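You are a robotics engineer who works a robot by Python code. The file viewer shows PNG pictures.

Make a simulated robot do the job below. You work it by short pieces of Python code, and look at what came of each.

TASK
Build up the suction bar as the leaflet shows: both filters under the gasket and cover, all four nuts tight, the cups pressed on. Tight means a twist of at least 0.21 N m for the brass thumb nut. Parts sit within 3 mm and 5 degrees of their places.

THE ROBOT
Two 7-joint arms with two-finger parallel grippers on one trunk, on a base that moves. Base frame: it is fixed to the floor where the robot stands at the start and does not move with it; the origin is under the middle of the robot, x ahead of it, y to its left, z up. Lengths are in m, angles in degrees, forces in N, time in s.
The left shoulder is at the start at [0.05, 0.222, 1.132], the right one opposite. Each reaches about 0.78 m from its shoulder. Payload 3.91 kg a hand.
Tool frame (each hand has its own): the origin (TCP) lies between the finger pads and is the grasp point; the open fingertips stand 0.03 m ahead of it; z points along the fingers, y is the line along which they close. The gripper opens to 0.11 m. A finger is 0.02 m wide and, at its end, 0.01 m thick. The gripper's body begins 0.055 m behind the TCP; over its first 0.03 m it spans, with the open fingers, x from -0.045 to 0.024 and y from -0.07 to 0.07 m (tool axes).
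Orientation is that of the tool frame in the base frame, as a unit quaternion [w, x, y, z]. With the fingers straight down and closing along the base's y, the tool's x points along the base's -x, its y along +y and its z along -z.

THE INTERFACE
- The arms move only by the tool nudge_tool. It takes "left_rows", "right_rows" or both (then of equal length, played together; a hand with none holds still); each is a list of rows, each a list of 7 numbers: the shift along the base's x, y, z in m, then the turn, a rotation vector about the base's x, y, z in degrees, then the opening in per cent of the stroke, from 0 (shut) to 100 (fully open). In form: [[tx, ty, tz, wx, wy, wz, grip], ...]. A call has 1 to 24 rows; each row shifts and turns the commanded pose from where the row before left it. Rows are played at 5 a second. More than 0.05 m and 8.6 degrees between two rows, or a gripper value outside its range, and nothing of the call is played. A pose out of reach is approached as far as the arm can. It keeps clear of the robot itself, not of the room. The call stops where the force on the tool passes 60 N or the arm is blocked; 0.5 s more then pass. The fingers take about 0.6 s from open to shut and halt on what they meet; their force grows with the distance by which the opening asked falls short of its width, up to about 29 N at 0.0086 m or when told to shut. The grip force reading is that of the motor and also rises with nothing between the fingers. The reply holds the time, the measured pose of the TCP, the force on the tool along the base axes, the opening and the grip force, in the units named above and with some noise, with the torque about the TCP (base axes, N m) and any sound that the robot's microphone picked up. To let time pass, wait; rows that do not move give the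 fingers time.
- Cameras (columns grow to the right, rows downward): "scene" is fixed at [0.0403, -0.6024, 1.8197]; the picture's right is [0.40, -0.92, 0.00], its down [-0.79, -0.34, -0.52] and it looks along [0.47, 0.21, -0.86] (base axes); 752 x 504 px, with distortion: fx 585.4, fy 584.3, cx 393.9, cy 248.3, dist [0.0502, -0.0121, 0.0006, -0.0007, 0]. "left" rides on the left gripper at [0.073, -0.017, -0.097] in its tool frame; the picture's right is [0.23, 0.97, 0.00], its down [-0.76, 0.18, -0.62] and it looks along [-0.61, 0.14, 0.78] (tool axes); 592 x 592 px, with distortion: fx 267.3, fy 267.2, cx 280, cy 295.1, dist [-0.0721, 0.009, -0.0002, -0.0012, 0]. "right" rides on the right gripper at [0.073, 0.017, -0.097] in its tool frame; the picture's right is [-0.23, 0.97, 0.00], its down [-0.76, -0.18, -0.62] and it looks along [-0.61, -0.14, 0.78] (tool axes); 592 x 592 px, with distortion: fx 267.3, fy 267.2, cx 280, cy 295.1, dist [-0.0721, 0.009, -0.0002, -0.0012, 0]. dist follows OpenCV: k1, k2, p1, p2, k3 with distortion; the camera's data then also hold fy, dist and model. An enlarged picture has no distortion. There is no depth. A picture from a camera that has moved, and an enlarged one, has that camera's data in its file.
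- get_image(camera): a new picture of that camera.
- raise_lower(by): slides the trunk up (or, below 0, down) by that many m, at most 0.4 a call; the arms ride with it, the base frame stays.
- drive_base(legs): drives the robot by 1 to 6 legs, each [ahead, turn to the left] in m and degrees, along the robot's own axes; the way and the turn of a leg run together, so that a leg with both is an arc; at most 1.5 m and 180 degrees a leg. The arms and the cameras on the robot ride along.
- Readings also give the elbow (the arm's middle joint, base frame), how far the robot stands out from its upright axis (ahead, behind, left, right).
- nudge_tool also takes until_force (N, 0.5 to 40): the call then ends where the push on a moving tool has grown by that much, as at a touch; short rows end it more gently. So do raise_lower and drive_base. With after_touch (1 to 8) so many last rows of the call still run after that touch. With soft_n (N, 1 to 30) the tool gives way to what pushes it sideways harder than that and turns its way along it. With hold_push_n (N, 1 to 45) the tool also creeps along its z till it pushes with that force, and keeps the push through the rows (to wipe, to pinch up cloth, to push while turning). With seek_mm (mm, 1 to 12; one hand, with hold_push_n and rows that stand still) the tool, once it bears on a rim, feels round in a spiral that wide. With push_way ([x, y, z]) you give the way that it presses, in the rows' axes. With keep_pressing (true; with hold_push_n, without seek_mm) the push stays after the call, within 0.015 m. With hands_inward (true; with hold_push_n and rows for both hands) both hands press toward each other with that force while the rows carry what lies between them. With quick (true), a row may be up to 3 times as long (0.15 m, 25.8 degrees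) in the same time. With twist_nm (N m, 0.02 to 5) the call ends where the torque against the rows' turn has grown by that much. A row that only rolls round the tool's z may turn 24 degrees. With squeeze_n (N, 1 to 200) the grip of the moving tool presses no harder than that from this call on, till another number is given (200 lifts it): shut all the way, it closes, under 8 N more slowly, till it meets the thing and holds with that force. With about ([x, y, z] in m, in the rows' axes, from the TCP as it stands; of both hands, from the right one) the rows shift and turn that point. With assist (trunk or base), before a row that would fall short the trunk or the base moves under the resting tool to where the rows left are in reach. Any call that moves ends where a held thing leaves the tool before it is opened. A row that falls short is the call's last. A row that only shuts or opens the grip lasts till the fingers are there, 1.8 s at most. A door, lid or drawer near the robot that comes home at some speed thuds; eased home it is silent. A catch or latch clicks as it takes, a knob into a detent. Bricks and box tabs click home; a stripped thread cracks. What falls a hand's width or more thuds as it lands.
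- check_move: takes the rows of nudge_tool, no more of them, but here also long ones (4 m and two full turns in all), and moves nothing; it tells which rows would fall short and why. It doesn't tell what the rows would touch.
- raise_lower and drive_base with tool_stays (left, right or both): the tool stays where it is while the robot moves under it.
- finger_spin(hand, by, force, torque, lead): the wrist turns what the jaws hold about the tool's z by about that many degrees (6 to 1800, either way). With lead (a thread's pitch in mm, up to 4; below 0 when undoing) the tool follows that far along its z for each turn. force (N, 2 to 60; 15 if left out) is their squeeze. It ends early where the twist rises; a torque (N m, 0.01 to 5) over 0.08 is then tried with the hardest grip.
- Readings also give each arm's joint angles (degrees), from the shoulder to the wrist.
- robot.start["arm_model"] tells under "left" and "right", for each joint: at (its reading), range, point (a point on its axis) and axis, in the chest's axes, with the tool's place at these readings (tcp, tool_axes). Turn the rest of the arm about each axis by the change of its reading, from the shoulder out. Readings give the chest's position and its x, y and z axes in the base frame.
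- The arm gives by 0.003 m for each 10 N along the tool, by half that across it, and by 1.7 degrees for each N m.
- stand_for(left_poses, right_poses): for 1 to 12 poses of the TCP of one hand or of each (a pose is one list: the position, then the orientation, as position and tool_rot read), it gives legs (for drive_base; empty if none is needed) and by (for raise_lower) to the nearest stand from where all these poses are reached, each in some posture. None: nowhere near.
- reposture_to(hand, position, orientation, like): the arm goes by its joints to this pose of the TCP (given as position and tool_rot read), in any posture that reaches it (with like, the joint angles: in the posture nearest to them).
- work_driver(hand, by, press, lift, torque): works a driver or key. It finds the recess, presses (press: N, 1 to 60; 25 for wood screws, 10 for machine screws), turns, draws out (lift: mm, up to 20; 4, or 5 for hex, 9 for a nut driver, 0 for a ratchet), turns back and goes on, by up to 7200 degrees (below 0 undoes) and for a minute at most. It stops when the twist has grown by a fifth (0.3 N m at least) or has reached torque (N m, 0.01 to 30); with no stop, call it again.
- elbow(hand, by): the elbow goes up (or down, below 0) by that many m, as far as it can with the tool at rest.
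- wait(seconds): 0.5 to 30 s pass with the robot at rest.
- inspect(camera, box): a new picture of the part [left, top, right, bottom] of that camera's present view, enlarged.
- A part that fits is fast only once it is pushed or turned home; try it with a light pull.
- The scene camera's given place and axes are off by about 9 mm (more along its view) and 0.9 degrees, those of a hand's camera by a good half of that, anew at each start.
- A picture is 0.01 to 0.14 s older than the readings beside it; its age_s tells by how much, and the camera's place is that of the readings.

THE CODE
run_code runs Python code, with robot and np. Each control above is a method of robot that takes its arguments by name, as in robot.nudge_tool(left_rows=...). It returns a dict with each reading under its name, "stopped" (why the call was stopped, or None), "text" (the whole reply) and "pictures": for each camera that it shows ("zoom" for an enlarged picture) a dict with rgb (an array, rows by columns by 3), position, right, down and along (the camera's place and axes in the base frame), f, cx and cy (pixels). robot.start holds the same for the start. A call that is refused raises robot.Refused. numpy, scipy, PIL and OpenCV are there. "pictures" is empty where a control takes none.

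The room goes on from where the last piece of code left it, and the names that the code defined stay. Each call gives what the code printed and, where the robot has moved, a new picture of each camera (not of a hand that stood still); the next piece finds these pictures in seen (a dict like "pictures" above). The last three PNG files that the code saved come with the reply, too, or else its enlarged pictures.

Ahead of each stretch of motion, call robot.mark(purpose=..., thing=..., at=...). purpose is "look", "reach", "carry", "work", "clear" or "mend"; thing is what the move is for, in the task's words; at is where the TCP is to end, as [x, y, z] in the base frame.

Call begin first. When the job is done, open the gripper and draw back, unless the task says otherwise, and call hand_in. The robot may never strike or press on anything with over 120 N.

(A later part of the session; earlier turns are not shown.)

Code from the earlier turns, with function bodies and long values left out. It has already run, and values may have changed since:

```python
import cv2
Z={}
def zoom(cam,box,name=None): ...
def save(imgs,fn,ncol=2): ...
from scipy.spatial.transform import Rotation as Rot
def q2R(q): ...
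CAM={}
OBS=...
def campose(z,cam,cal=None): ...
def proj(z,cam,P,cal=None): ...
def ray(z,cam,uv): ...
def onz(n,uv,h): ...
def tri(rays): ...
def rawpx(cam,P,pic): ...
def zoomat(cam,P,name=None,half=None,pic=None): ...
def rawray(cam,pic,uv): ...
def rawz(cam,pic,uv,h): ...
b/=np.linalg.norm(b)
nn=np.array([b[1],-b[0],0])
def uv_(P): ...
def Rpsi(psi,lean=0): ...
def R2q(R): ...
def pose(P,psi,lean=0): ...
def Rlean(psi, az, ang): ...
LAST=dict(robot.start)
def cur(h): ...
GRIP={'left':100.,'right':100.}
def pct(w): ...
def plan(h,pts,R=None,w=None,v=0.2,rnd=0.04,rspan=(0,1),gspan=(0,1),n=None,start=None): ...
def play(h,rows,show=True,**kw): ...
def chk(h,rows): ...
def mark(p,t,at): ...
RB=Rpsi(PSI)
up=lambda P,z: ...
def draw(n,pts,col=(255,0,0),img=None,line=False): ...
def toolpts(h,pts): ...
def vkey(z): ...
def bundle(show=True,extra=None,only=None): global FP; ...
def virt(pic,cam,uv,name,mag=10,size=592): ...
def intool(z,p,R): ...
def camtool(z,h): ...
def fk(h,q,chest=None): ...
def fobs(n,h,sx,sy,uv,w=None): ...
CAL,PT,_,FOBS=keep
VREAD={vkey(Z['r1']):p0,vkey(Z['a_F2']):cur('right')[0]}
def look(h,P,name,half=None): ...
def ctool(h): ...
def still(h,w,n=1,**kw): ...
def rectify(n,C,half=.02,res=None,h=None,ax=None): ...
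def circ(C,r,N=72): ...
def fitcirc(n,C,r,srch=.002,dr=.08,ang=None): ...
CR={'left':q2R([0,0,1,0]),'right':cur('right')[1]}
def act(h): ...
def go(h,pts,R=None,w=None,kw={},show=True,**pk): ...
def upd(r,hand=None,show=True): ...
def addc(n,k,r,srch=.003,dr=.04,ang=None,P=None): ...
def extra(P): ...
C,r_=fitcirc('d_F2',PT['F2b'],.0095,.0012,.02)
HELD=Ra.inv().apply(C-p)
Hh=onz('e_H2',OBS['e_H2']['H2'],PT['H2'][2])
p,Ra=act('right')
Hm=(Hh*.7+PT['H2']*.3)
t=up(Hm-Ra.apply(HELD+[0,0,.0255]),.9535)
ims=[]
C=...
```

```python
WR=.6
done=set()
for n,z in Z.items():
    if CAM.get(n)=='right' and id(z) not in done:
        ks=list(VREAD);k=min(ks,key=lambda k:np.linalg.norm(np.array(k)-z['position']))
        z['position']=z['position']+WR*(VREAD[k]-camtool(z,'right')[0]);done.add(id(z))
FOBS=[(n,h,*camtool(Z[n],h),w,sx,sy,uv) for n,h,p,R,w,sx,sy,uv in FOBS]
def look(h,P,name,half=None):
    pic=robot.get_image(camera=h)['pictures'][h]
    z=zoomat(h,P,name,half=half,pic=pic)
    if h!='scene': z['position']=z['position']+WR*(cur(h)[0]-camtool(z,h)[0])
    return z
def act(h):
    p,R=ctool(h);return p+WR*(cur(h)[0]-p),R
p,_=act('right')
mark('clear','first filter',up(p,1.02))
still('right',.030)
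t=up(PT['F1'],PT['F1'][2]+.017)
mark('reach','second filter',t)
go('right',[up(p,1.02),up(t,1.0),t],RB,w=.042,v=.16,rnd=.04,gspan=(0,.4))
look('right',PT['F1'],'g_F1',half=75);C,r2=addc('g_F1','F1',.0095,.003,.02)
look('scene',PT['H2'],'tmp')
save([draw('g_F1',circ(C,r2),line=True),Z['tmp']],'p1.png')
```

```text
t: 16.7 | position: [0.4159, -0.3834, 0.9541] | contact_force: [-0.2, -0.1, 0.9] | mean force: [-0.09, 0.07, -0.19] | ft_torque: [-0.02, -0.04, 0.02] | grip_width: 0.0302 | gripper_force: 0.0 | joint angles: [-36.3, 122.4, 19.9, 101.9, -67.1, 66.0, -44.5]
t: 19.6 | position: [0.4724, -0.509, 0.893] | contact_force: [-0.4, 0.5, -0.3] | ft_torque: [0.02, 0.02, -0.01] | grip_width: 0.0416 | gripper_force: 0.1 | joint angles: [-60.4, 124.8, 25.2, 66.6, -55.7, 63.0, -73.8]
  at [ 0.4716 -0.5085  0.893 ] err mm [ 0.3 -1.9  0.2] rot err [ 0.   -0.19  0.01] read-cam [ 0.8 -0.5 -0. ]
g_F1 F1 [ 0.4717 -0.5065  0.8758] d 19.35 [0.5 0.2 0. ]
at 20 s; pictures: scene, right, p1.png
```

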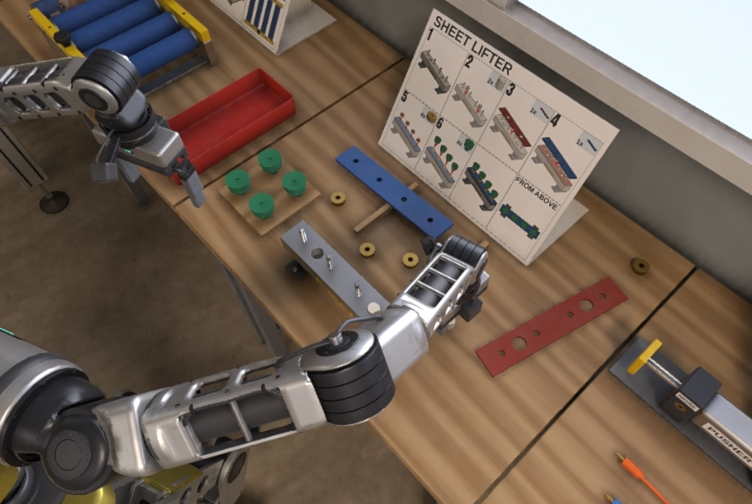

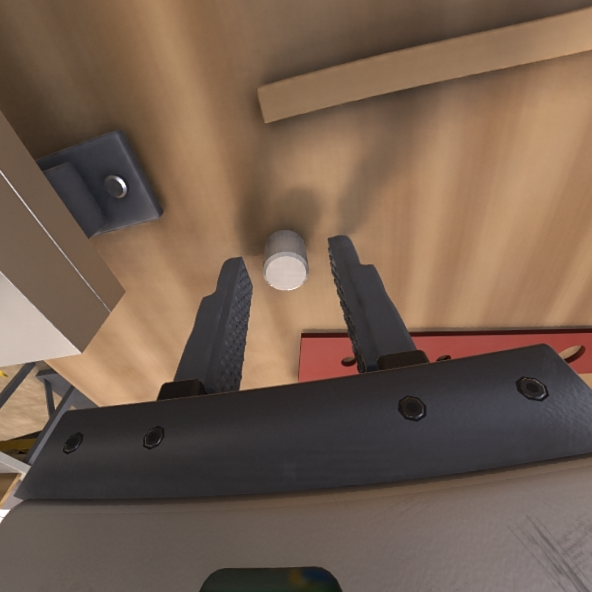

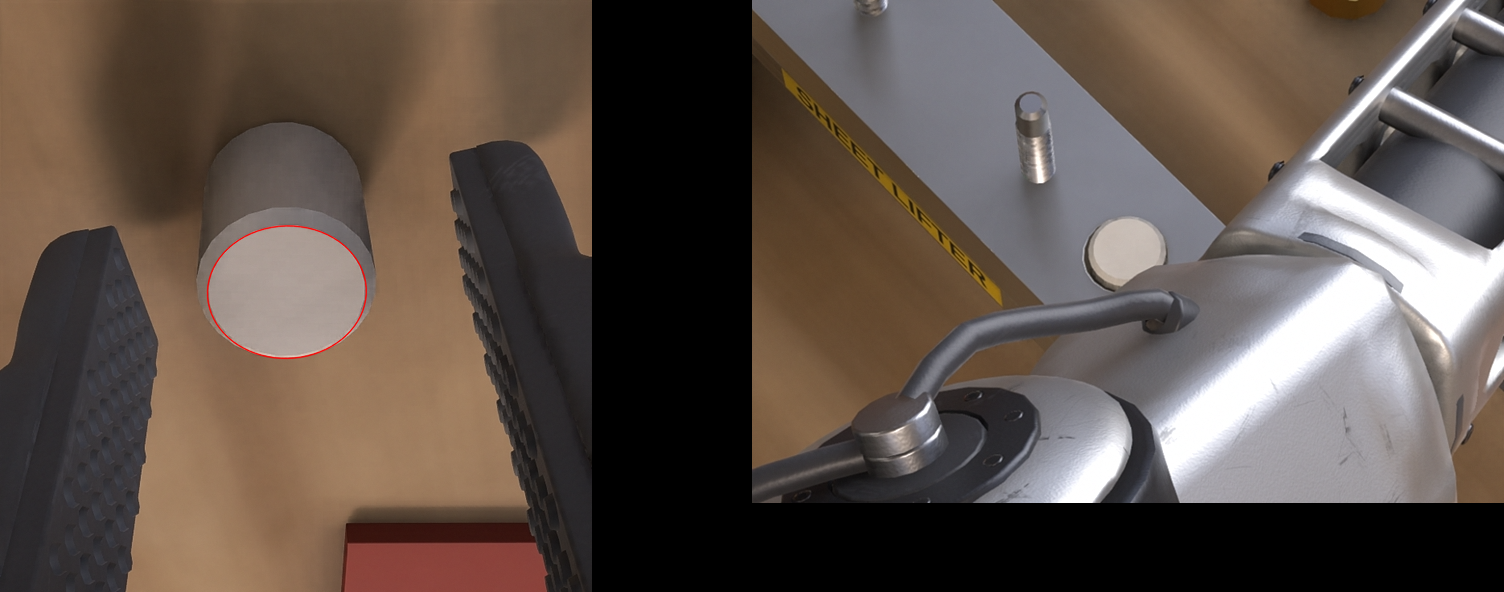

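```python
r=play('right',[[0,0,0,0,0,0,pct(w)] for w in (.028,.014)],squeeze_n=10)
assert .018<r['right_grip_width']<.024
look('right',PT['F1'],'h_F1',half=75)
C,r_=fitcirc('h_F1',C,.0096,.002,.02);p,Ra=act('right');HELD=Ra.inv().apply(C-p);print('held top in tool',HELD)
t=PT['H1']+[0,0,.0255+.018]-RB.apply(HELD)
way=[up(p,1.02),up(t,1.035),t]
txt=robot.check_move(right_rows=plan('right',way,RB,v=.16,rnd=.04))['text'];print(txt)
assert txt.startswith('every')
mark('carry','second filter',t-[0,0,.029])
go('right',way,RB,v=.16,rnd=.04)
p,Ra=act('right');Pf=p+Ra.apply(HELD)
look('right',PT['H1'],'i_H1',half=60);look('right',PT['S1'],'i_S1',half=30);look('right',PT['S2'],'i_S2',half=30)
ims=[draw('h_F1',circ(C,r_),line=True)]
Hh,r2=addc('i_H1','H1',.012,ang=(-25,160));im=draw('i_H1',circ(Hh,r2),line=True);ims.append(draw('i_H1',circ(Pf,.0095),img=im,line=True))
for k in ('S1','S2'):
    C,r2=addc('i_'+k,k,.00307,.003,.03);ims.append(draw('i_'+k,circ(C,r2),line=True))
print('hole-filter',Hh-(p+Ra.apply(HELD+[0,0,.0255])))
save(ims,'p1.png')
```

```text
t: 21.4 | position: [0.4725, -0.5089, 0.8931] | contact_force: [0.5, 0.1, -0.3] | mean force: [-0.1, 0.03, -0.01] | ft_torque: [0.03, -0.01, -0.02] | grip_width: 0.021 | gripper_force: 8.3 | joint angles: [-60.4, 124.8, 25.2, 66.6, -55.7, 63.0, -73.8]
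held top in tool [0.0018 0.     0.0173]
every row is in reach
t: 25.4 | position: [0.4691, -0.2486, 0.9829] | contact_force: [0.5, -0.9, -0.3] | ft_torque: [-0.02, 0.0, -0.02] | grip_width: 0.021 | gripper_force: 8.2 | joint angles: [-49.5, 141.9, 38.8, 95.8, -59.2, 66.7, -30.1]
  at [ 0.4692 -0.2484  0.9825] err mm [-2.6  1.2 -0.3] rot err [-0.06 -0.22  0.03] read-cam [-0.1 -0.2  0.4]
i_H1 H1 [ 0.4724 -0.2479  0.9219] d 23.94 [0.  0.1 0. ]
i_S1 S1 [ 0.4872 -0.2133  0.9621] d 6.17 [0.  0.1 0. ]
i_S2 S2 [ 0.4578 -0.2826  0.9621] d 6.16 [-0.1 -0.1  0. ]
hole-filter [ 0.0024 -0.0011 -0.0177]
at 25 s; pictures: scene, right, p1.png
```

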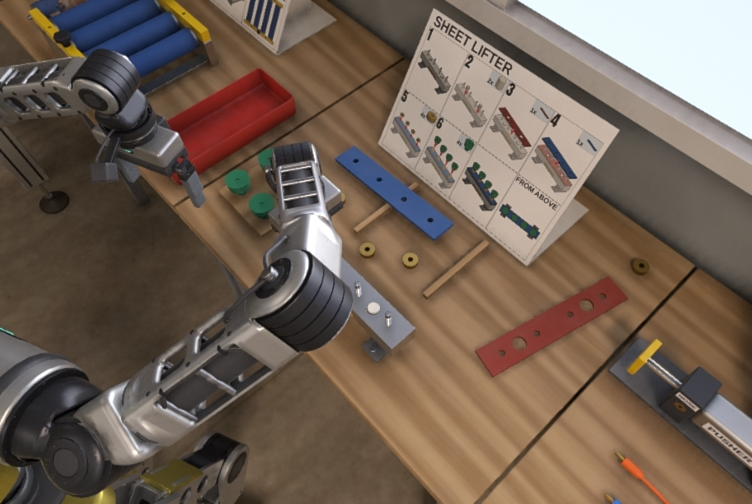

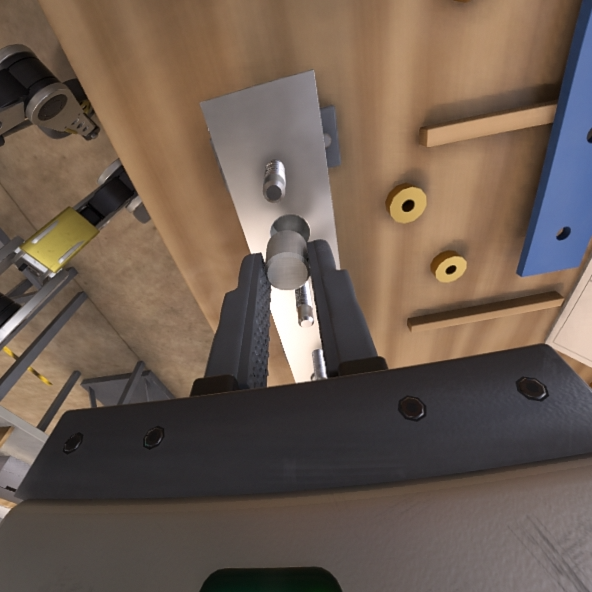

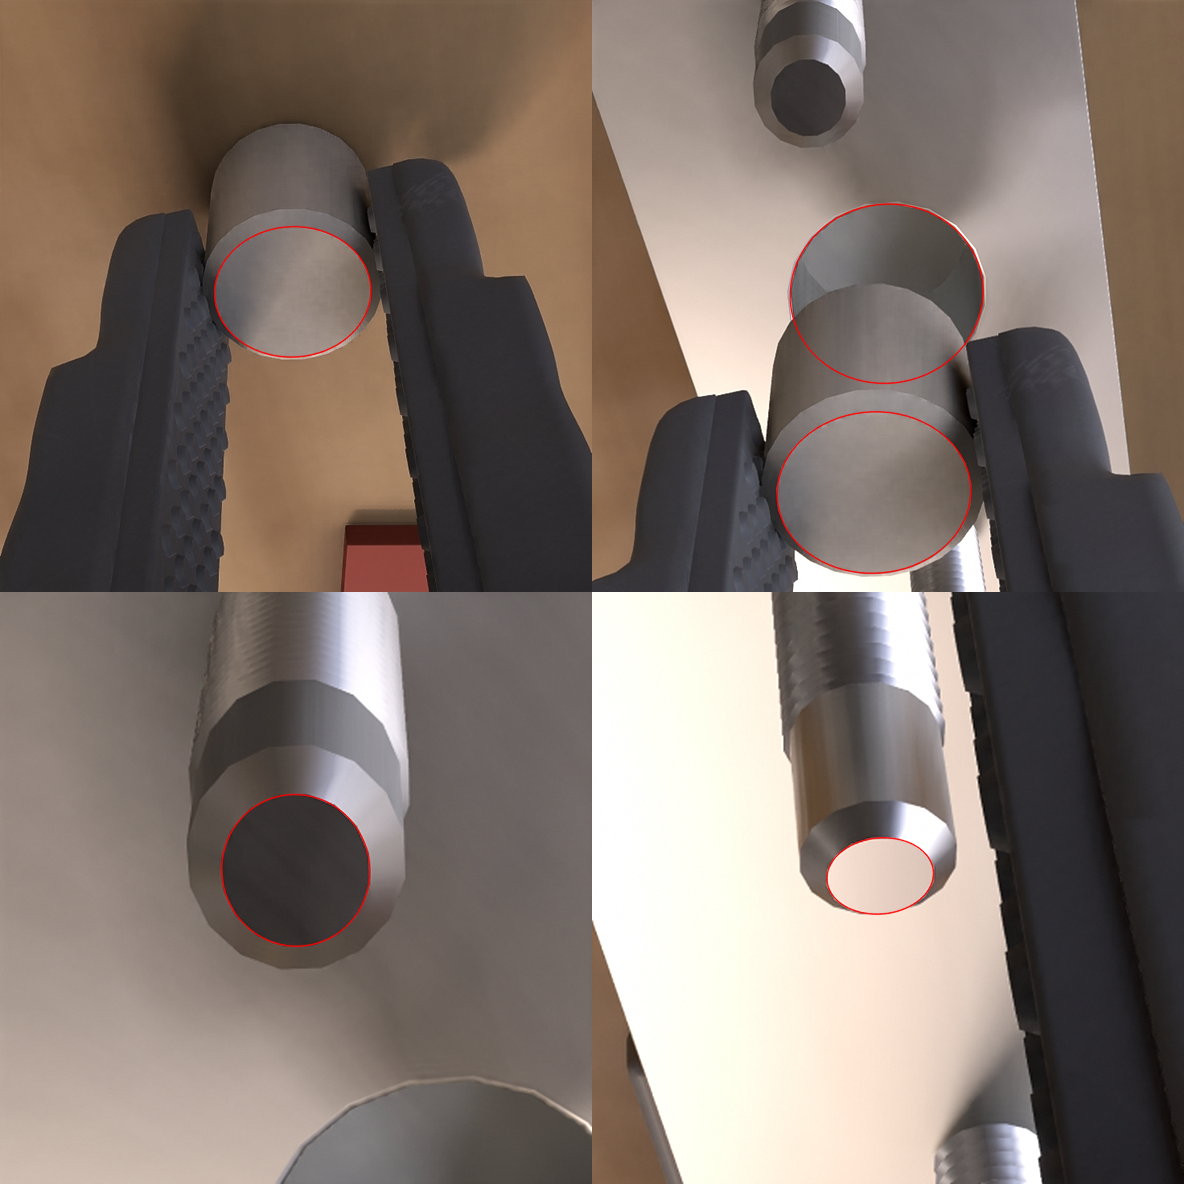

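```python
for k,rr in (('nB',.0053),('nC',.0053),('C4',.006)):
    look('right',PT[k],'i_'+k);addc('i_'+k,k,rr,.005,.05)
look('right',PT['kNR'],'i_k',half=40)
t=up(Hh-Ra.apply(HELD+[0,0,.0255]),.9535)
mark('carry','second filter',t)
go('right',[up(t,.973),t],v=.03,rnd=.004,kw=dict(until_force=4))
look('right',PT['H1'],'tmp',half=70);save([Z['tmp'],draw('i_k',[PT['kNR'],PT['C4']])],'p1.png')
```

```text
i_nB nB [ 0.549  -0.308   0.8625] d 10.55 [0.3 0.1 0. ]
i_nC nC [ 0.5617 -0.3929  0.8625] d 10.55 [0.3 0.  0. ]
i_C4 C4 [ 0.6477 -0.395   0.8824] d 12.16 [0.1 2.4 0. ]
t: 27.2 | position: [0.4739, -0.2471, 0.9637] | contact_force: [0.7, -0.7, -0.7] | ft_torque: [0.02, 0.02, -0.01] | grip_width: 0.021 | gripper_force: 8.3 | joint angles: [-51.8, 142.5, 37.9, 95.3, -60.0, 64.2, -30.2] | stopped in row 6 (right hand): the force on the tool changed by as much as was asked; the commanded pose now lies on the row's line, as far along as the tool got
STOPPED stopped in row 6 (right hand): the force on the tool changed by as much as was asked; the commanded pose now lies on the row's line, as far along as the tool got
  at [ 0.4729 -0.2474  0.9637] err mm [ 1.3  2.1 10.2] rot err [-0.02 -0.17  0.09] read-cam [1.  0.3 0. ]
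at 27 s; pictures: scene, right, p1.png
```

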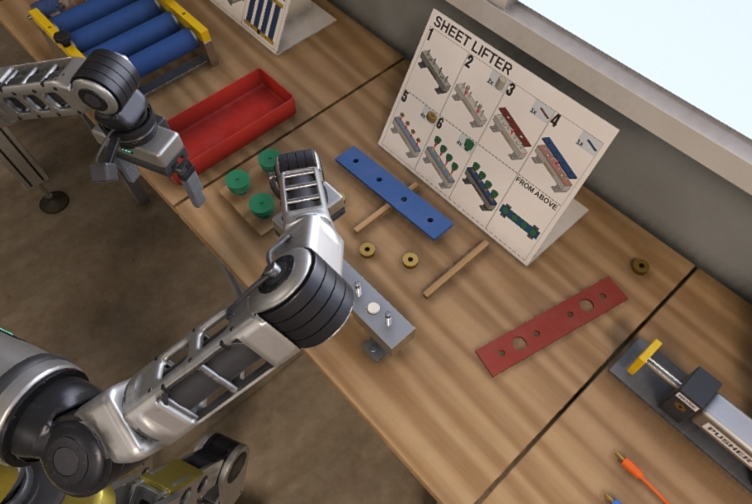

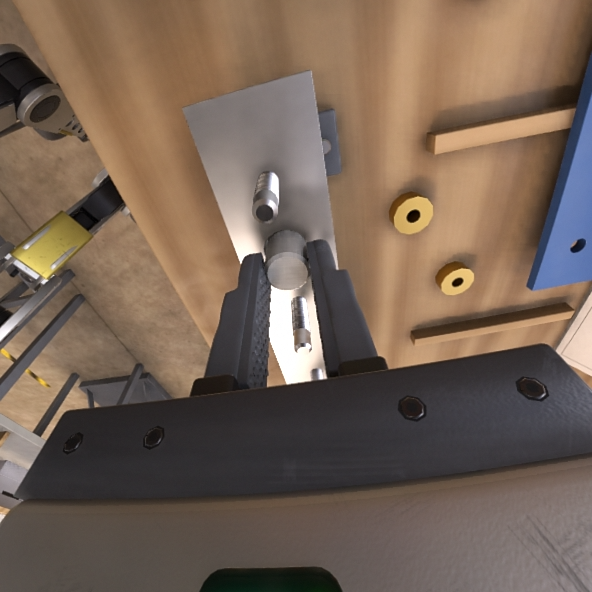

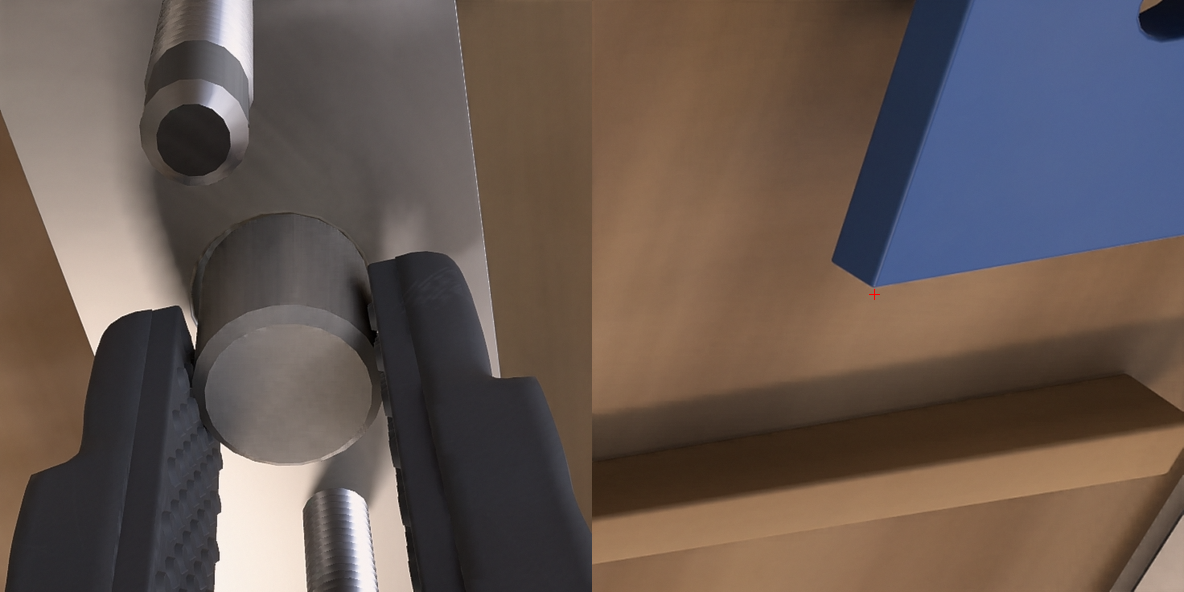

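```python
OBS['i_k']=dict(kNR=(282,287))
def studs(h,ks,tag=None,show=False):
    d=[];ims=[]
    for k in ks:
        n=(tag or 'tmp')+'_'+k;look(h,PT[k],n,half=30)
        C,r2=fitcirc(n,PT[k],.00307,.003,.03);d.append(C-PT[k])
        if tag: OBS.setdefault(n,{})[k]=tuple(proj(Z[n],h,C))
        print('  ',k,np.round((C-PT[k])[:2]*1e3,2),'d %.2f'%(2e3*r2));ims.append(draw(n,circ(C,r2),line=True))
    return np.mean(d,0),ims
d,ims=studs('right',('S1','S2'),'j')
p,Ra=act('right');look('right',PT['H1'],'tmp',half=70)
C,r2=fitcirc('tmp',p+Ra.apply(HELD),.0096,.0015,.02);print('held now',Ra.inv().apply(C-p))
print('hole-filter',PT['H1']+d-(p+Ra.apply(HELD+[0,0,.0255])),LAST['chest position'],LAST['robot x, y, heading'])
```

```text
S1 [0.67 1.98] d 6.15
   S2 [0.63 1.9 ] d 6.17
held now [ 0.0017 -0.      0.0173]
hole-filter [-0.0006 -0.0003  0.0011] [-0.0001, -0.0, 1.1322] [0.0005, 0.0037, 0.3]
at 27 s; pictures: 166_zoom.png, 168_zoom.png, 171_zoom.png
```

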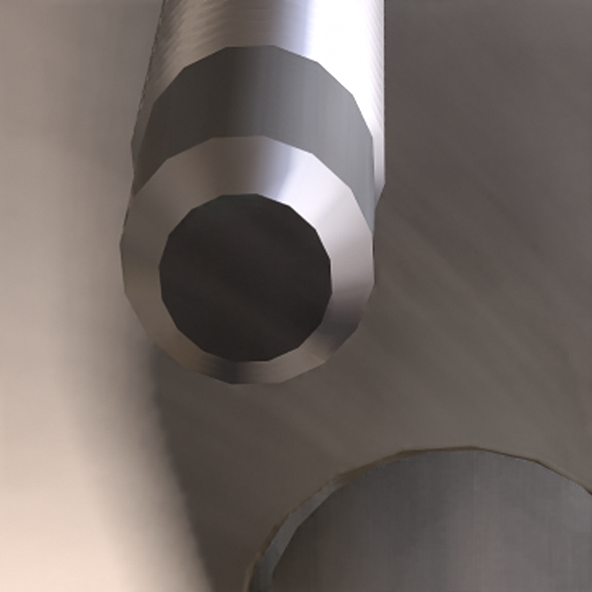

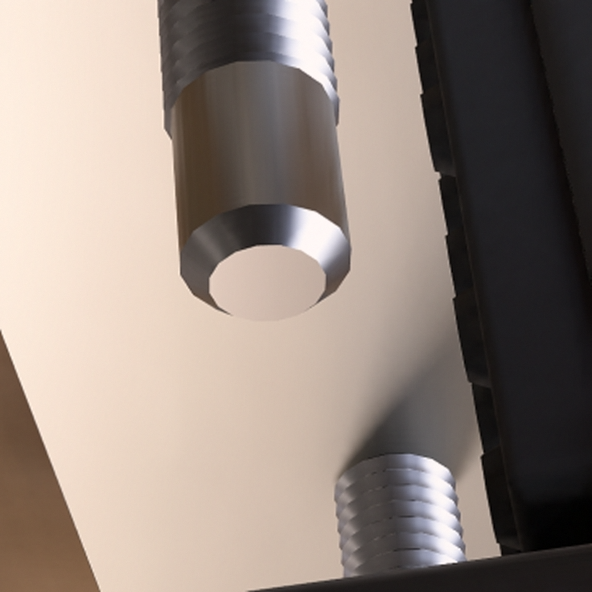

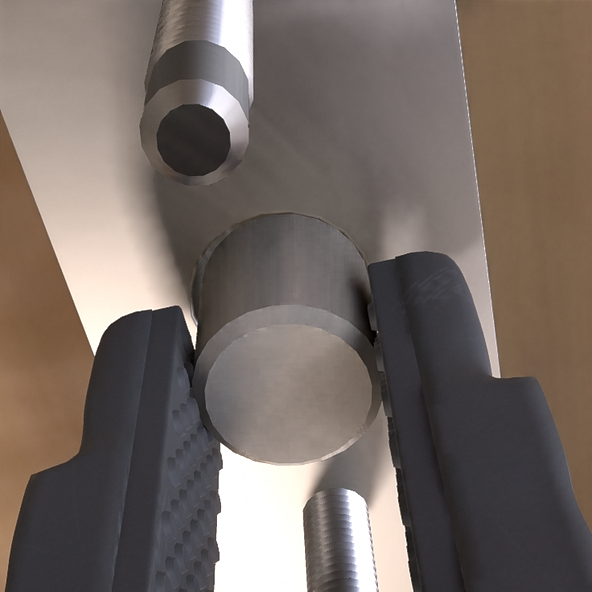

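```python
t=up(p+[-.0007,-.0003,0],.9535)
mark('carry','second filter',t)
r=go('right',[up(t,.963),t],v=.02,rnd=.001,kw=dict(until_force=6))
look('right',PT['H1'],'tmp',half=70);save([Z['tmp']],'p1.png')
```

```text
t: 28.5 | position: [0.4735, -0.2495, 0.9537] | contact_force: [-0.3, 0.1, -0.2] | ft_torque: [-0.02, 0.02, 0.01] | grip_width: 0.021 | gripper_force: 8.6 | joint angles: [-52.9, 142.6, 37.4, 95.5, -60.8, 62.7, -29.9]
  at [ 0.4731 -0.2495  0.9532] err mm [ 0.9 -1.8 -0.3] rot err [ 0.08 -0.21  0.13] read-cam [ 0.4 -0.   0.5]
at 29 s; pictures: scene, right, p1.png
```

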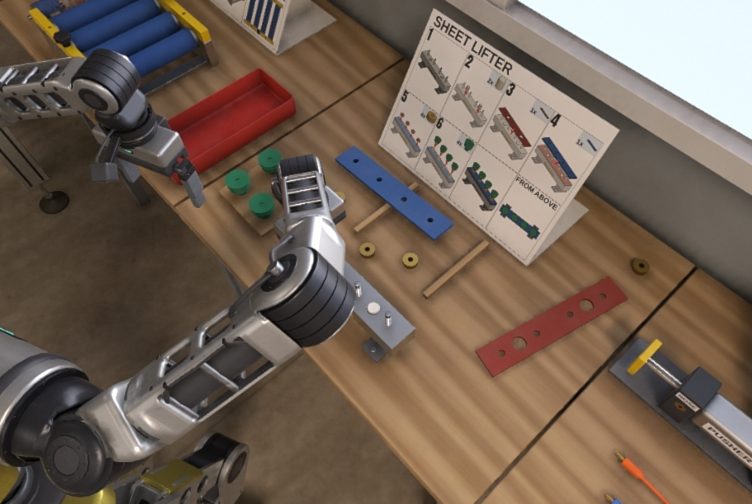

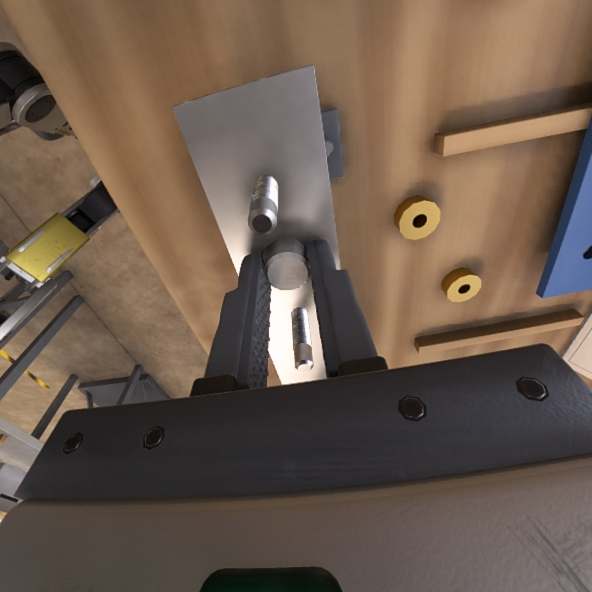

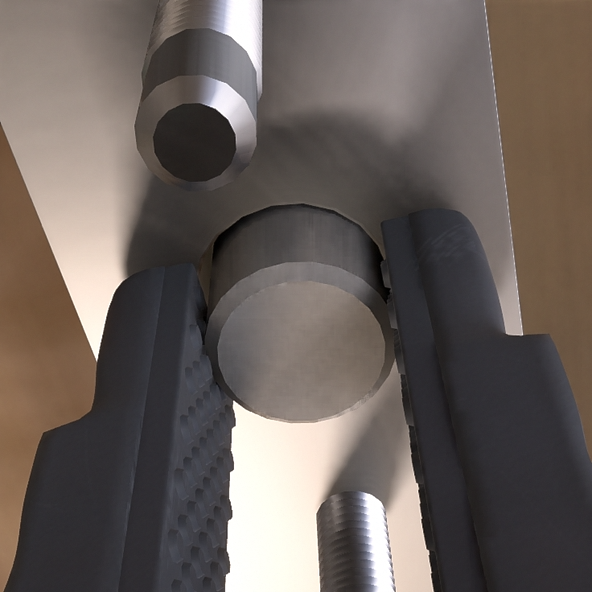

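```python
def go2(L,Rr,kw={},check=True):
    specs={'left':L,'right':Rr};st={h:(act(h)[0],CR[h]) for h in specs}
    rows={h:plan(h,start=st[h],**specs[h]) for h in specs};N=max(len(v) for v in rows.values())
    while any(len(v)!=N for v in rows.values()):
        rows={h:plan(h,start=st[h],n=N,**specs[h]) for h in specs};N=max(len(v) for v in rows.values())
    if check:
        txt=robot.check_move(left_rows=rows['left'][:24],right_rows=rows['right'][:24])['text'];print(N,txt);assert 'short' not in txt
    for i in range(0,N,24):
        r=robot.nudge_tool(left_rows=rows['left'][i:i+24],right_rows=rows['right'][i:i+24],**kw);upd(r,None,i+24>=N or bool(r['stopped']))
        if r['stopped']: break
    for h in specs:
        GRIP[h]=rows[h][-1][6]
        if specs[h].get('R') is not None: CR[h]=specs[h]['R']
    return r
p,_=act('right');t=up(p+[-.02,0,0],1.06)
mark('clear','second filter',t)
still('right',.030)
go2(dict(pts=[[.43,.19,1.10]],v=.25),dict(pts=[up(p,1.01),t],v=.15,rnd=.02))
look('right',PT['H1'],'tmp',half=50);save([draw('tmp',circ(PT['H1']+[0,0,.0035],.0095),line=True)],'p1.png')
```

```text
t: 29.1 | position: [0.4736, -0.2495, 0.9536] | contact_force: [-0.3, 0.3, 0.2] | mean force: [-0.01, -0.06, 0.01] | ft_torque: [0.0, 0.0, 0.02] | grip_width: 0.0303 | gripper_force: 0.0 | joint angles: [-52.9, 142.6, 37.4, 95.5, -60.8, 62.7, -29.9]
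7 every row is in reach
t: 31.0 | left_position: [0.4312, 0.1915, 1.0986] | left_contact_force: [0.0, -0.3, -0.4] | left_ft_torque: [0.0, 0.0, 0.02] | left_grip_width: 0.11 | left_gripper_force: 0.0 | left_joint angles: [109.3, 43.7, -85.5, 98.3, 106.9, -105.2, 57.4] | right_position: [0.4515, -0.2501, 1.0602] | right_contact_force: [0.5, -0.1, -0.9] | right_ft_torque: [0.02, 0.02, -0.03] | right_grip_width: 0.0303 | right_gripper_force: 0.0 | right_joint angles: [-41.9, 138.4, 44.6, 96.4, -56.8, 78.8, -29.8]
at 31 s; pictures: scene, right, left, p1.png
```

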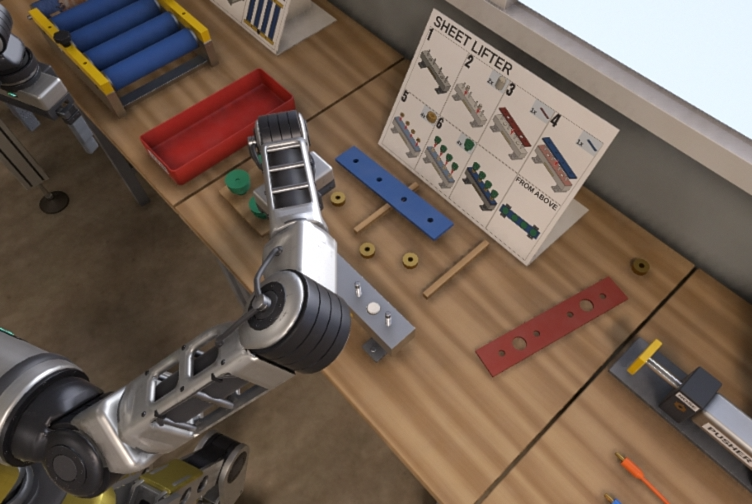

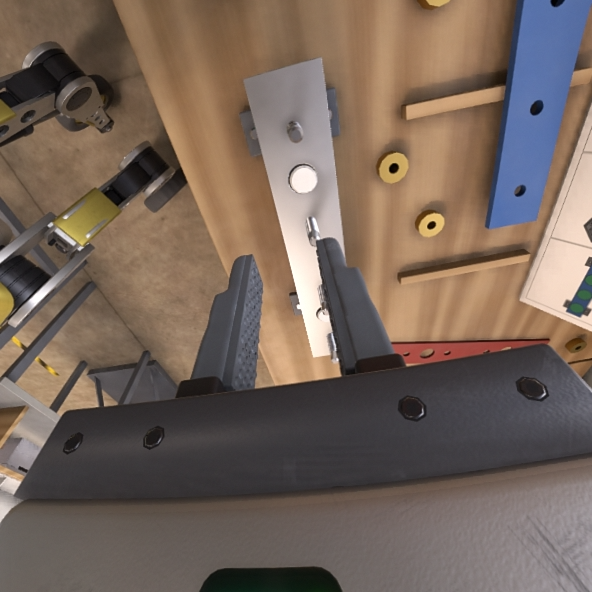

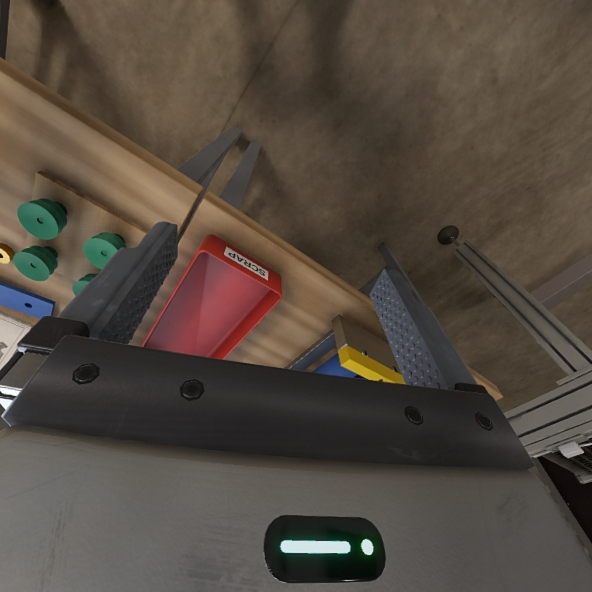

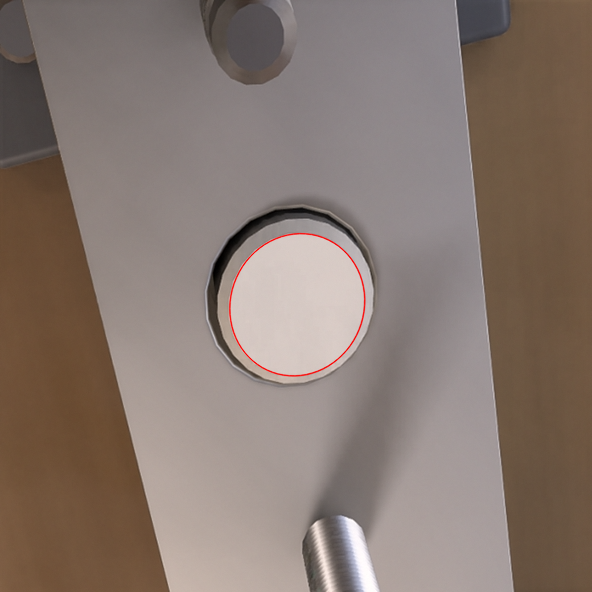

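```python
pr=seen['right']
for px in ((88,250),(92,285),(75,372),(140,358)):
    P=rawz('right',pr,px,0);print(px,P,uv_(P))
PT['nD']=onz('nut4',(387,242),.8625);PT['uNL']=onz('l2',(441,358),PT['uNR'][2]);OBS['l2']['uNL']=(441,358)
ims=[]
for h,k,rr in (('right','nB',.0053),('right','nC',.0053),('right','C3',.006),('right','C4',.006),('right','S1',.00307),('right','nD',.0053),('left','uNR',.004),('left','uFR',.004),('left','uNL',.004)):
    n='k_'+k;look(h,PT[k],n,half=25);C,r2=addc(n,k,rr,.005,.05);ims.append(cv2.resize(draw(n,circ(C,r2),line=True),None,fx=.5,fy=.5,interpolation=cv2.INTER_AREA))
for k in ('C1','C2','C3','C4'):
    for n in ('cover','r3'): addc(n,k,.006,.004,.04)
save(ims,'p1.png',5)
save([zoom('right',[0,200,230,430])],'p2.png')
```

```text
(88, 250) [-0.6405 -0.1235  0.    ] [-0.542  -0.3629  0.    ]
(92, 285) [-0.8271 -0.2537  0.    ] [-0.6632 -0.5555  0.    ]
(75, 372) [-1.7089 -0.6028  0.    ] [-1.3397 -1.2202  0.    ]
(140, 358) [-1.1417 -0.7941  0.    ] [-0.7428 -1.1757  0.    ]
k_nB nB [ 0.5486 -0.3077  0.8625] d 10.60 [-0.1  0.5  0. ]
k_nC nC [ 0.5613 -0.3926  0.8625] d 10.62 [0.  0.3 0. ]
k_C3 C3 [ 0.6784 -0.3278  0.8741] d 12.05 [-0.3  0.7  0. ]
k_C4 C4 [ 0.6476 -0.3951  0.8824] d 12.19 [0.1 2.3 0. ]
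k_S1 S1 [ 0.4867 -0.2129  0.9621] d 6.20 [-0.4  0.5  0. ]
k_nD nD [ 0.7254 -0.7937  0.8625] d 10.56 [0.2 0.1 0. ]
k_uNR uNR [ 0.5402 -0.0847  0.8968] d 7.84 [-0.1  1.9  0. ]
k_uFR uFR [ 0.6134 -0.1154  0.8967] d 7.83 [-0.4  2.2  0. ]
k_uNL uNL [ 0.5713 -0.0113  0.8968] d 7.85 [-0.9  1.9  0. ]
cover C1 [ 0.7374 -0.1912  0.862 ] d 11.57 [-0.1 -0.1  0. ]
r3 C1 [ 0.7373 -0.1912  0.862 ] d 11.38 [-0.2 -0.2  0. ]
cover C2 [ 0.7074 -0.26    0.8689] d 11.57 [0.1 0.1 0. ]
r3 C2 [ 0.7069 -0.2597  0.8689] d 11.42 [-0.4  0.3  0. ]
cover C3 [ 0.6786 -0.3282  0.8741] d 11.67 [-0.   0.3  0. ]
r3 C3 [ 0.6787 -0.3281  0.8741] d 11.57 [0.  0.4 0. ]
cover C4 [ 0.6477 -0.3973  0.8824] d 11.71 [ 0.2 -0.   0. ]
r3 C4 [ 0.6469 -0.3964  0.8824] d 11.65 [-0.7  0.9  0. ]
at 31 s; pictures: p1.png, p2.png
```

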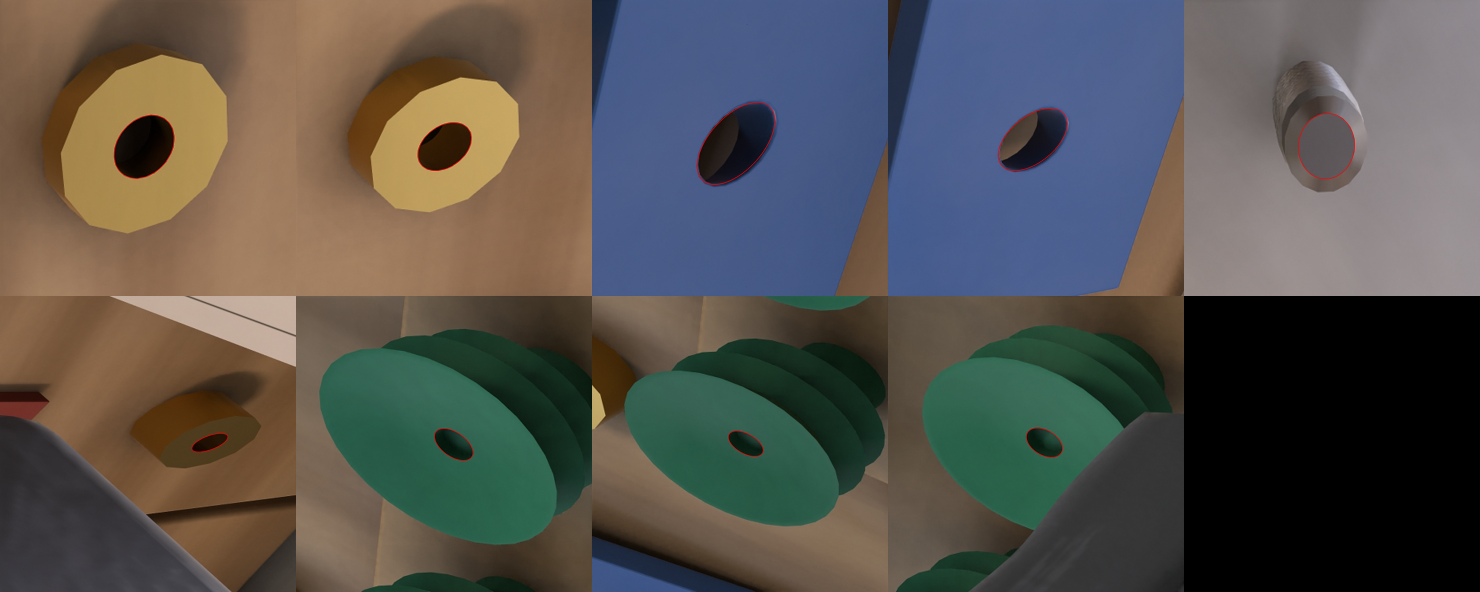

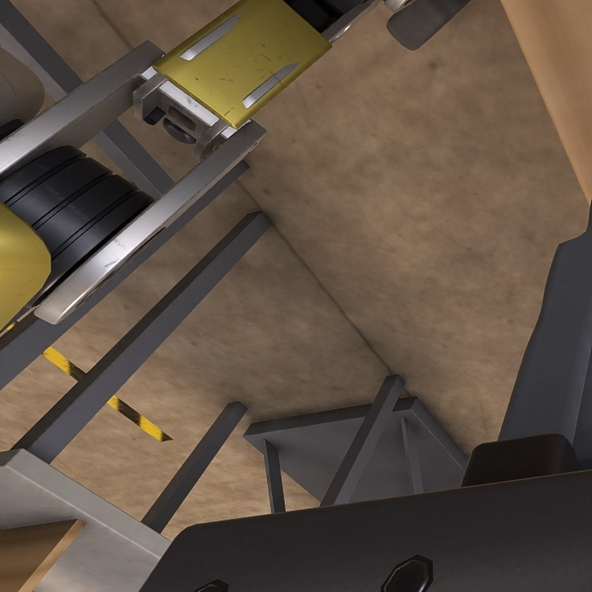

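```python
def extra(P):
    r=[]
    for grp in (('S1','S2','S3','S4'),('H1','H2','cFL','cNL','cFR','cNR'),('nA','nB','nC','nD'),('F1','F2','F2b'),('uFL','uFR','uNR','uNL'),('g1','g2','g3','g4','b1','b2','gc1','gc2')):
        g=[P[k][2] for k in grp if k in P];r+=[(z-np.mean(g))/.0002 for z in g]
    for k,f in (('S2',1/3),('S3',2/3),('H1',1/6),('H2',5/6)):
        r+=list((P[k]-(P['S1']*(1-f)+P['S4']*f))[:2]/.00015)
    for k,f in (('C2',1/3),('C3',2/3)): r+=list((P[k]-(P['C1']*(1-f)+P['C4']*f))/.00015)
    r+=[(np.linalg.norm(P['S1']-P['S4'])-np.linalg.norm(P['C1']-P['C4']))/.0002]
    return r
import inspect as _i
T=.19*nn-.20*b;az=float(np.degrees(np.arctan2(T[1],T[0])))
legs=[[0,az],[float(np.linalg.norm(T)),0],[0,6-az]];print(T,legs)
pe=T+Rot.from_euler('z',6,degrees=True).apply(cur('right')[0])
mark('reach','gasket',pe)
r=robot.drive_base(legs=legs);upd(r);print(r['robot x, y, heading'],r['chest position'],r['chest axes'],r['stopped'])
for h in CR: CR[h]=act(h)[1];print(h,(CR[h]*Rpsi(0).inv()).as_rotvec(degrees=True))
```

```text
[ 0.0972 -0.2582  0.    ] [[0, -69.36530789138018], [0.2758622844826744, 0], [0, 75.36530789138018]]
t: 39.4 | left_position: [0.5026, -0.0154, 1.0985] | left_contact_force: [0.7, -0.2, -0.5] | left_ft_torque: [0.0, -0.01, -0.01] | left_grip_width: 0.11 | left_gripper_force: 0.1 | left_joint angles: [109.2, 43.7, -85.5, 98.3, 106.8, -105.3, 57.5] | right_position: [0.5757, -0.45, 1.0591] | right_contact_force: [0.3, -0.4, -0.1] | right_ft_torque: [0.0, -0.02, -0.03] | right_grip_width: 0.0303 | right_gripper_force: 0.0 | right_joint angles: [-41.9, 138.5, 44.4, 96.4, -56.8, 78.7, -29.8]
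[0.0953, -0.2542, 6.9] [0.0974, -0.2559, 1.1306] [[0.9931, 0.1171, 0.0], [-0.1171, 0.9931, -0.0001], [0.0, 0.0001, 1.0]] None
left [0.0884 0.0382 6.702 ]
right [   0.2162   -0.1273 -106.0722]
at 39 s; pictures: scene, right, left
```

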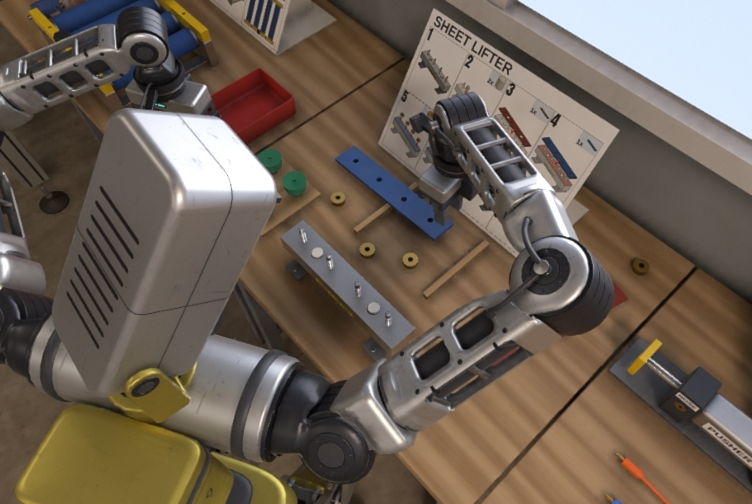

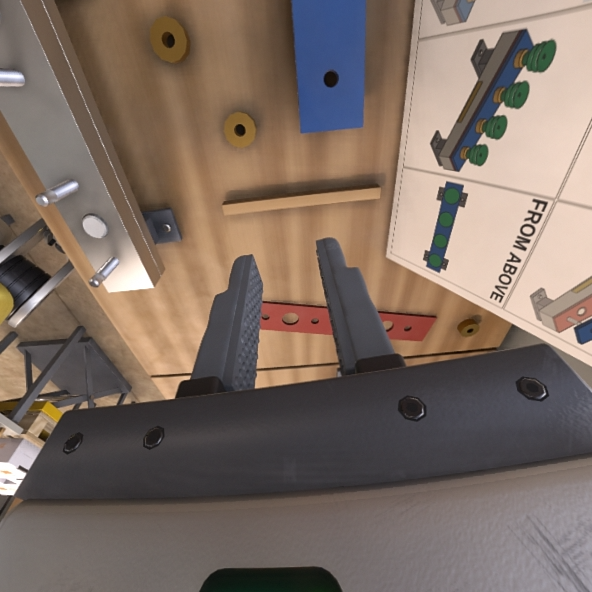

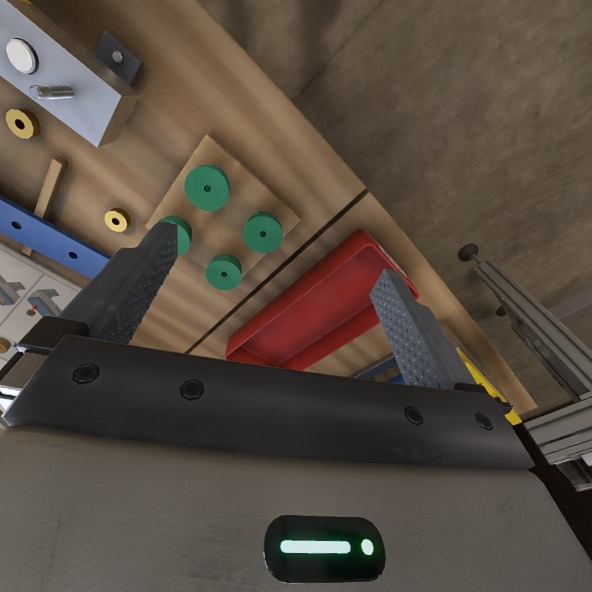

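```python
for k in ('g3','g4','b2'): PT[k]=onz('gask',OBS['gask'][k],PT['g1'][2])
RAD=dict(n=.0053,C=.0059,S=.00307,u=.0039,g=.006,b=.0129)
def survey(tag,lst,srch=.004,fn='p1.png'):
    ims=[]
    for h,ks in lst.items():
        for k in ks:
            n=tag+h[0]+'_'+k;look(h,PT[k],n,half=25 if k[0]!='b' else 45);C,r2=addc(n,k,RAD[k[0]],srch,.04)
            ims.append(cv2.resize(draw(n,circ(C,r2),line=True),None,fx=.4,fy=.4,interpolation=cv2.INTER_AREA))
    save(ims,fn,6)
survey('m',dict(right=('nB','nC','C4','S3','S4','b1','g2','g4','nD'),left=('S1','nA','nB','C1','C2','uNR','uNL','uFL')))
```

```text
mr_nB nB [ 0.5487 -0.3074  0.8625] d 10.62 [0.  0.7 0. ]
mr_nC nC [ 0.5614 -0.3922  0.8625] d 10.63 [0.1 0.6 0. ]
mr_C4 C4 [ 0.6487 -0.3963  0.8824] d 11.93 [1.1 1.  0. ]
mr_S3 S3 [ 0.428  -0.3507  0.9622] d 6.19 [-0.7  1.   0. ]
mr_S4 S4 [ 0.3986 -0.42    0.9621] d 6.19 [-0.8  0.9  0. ]
mr_b1 b1 [ 0.4855 -0.6339  0.8548] d 25.57 [-0.7 -0.1  0. ]
mr_g2 g2 [ 0.5159 -0.6561  0.8547] d 12.04 [-0.5 -0.1  0. ]
mr_g4 g4 [ 0.6373 -0.7449  0.8548] d 12.02 [-0.2 -0.7  0. ]
mr_nD nD [ 0.7256 -0.7936  0.8625] d 10.59 [0.4 0.3 0. ]
ml_S1 S1 [ 0.4872 -0.2129  0.9621] d 6.14 [0.1 0.4 0. ]
ml_nA nA [ 0.6355 -0.2001  0.8625] d 10.58 [-0.4  0.5  0. ]
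ml_nB nB [ 0.5485 -0.3072  0.8625] d 10.57 [-0.2  0.9  0. ]
ml_C1 C1 [ 0.7383 -0.1926  0.862 ] d 11.03 [ 0.8 -1.6  0. ]
ml_C2 C2 [ 0.7065 -0.2583  0.8689] d 11.98 [-0.9  1.8  0. ]
ml_uNR uNR [ 0.5406 -0.0862  0.8968] d 7.90 [0.3 0.4 0. ]
ml_uNL uNL [ 0.5718 -0.0127  0.8968] d 7.89 [-0.4  0.5  0. ]
ml_uFL uFL [ 0.6452 -0.0439  0.8968] d 7.88 [0.3 0.2 0. ]
at 39 s; pictures: p1.png
```

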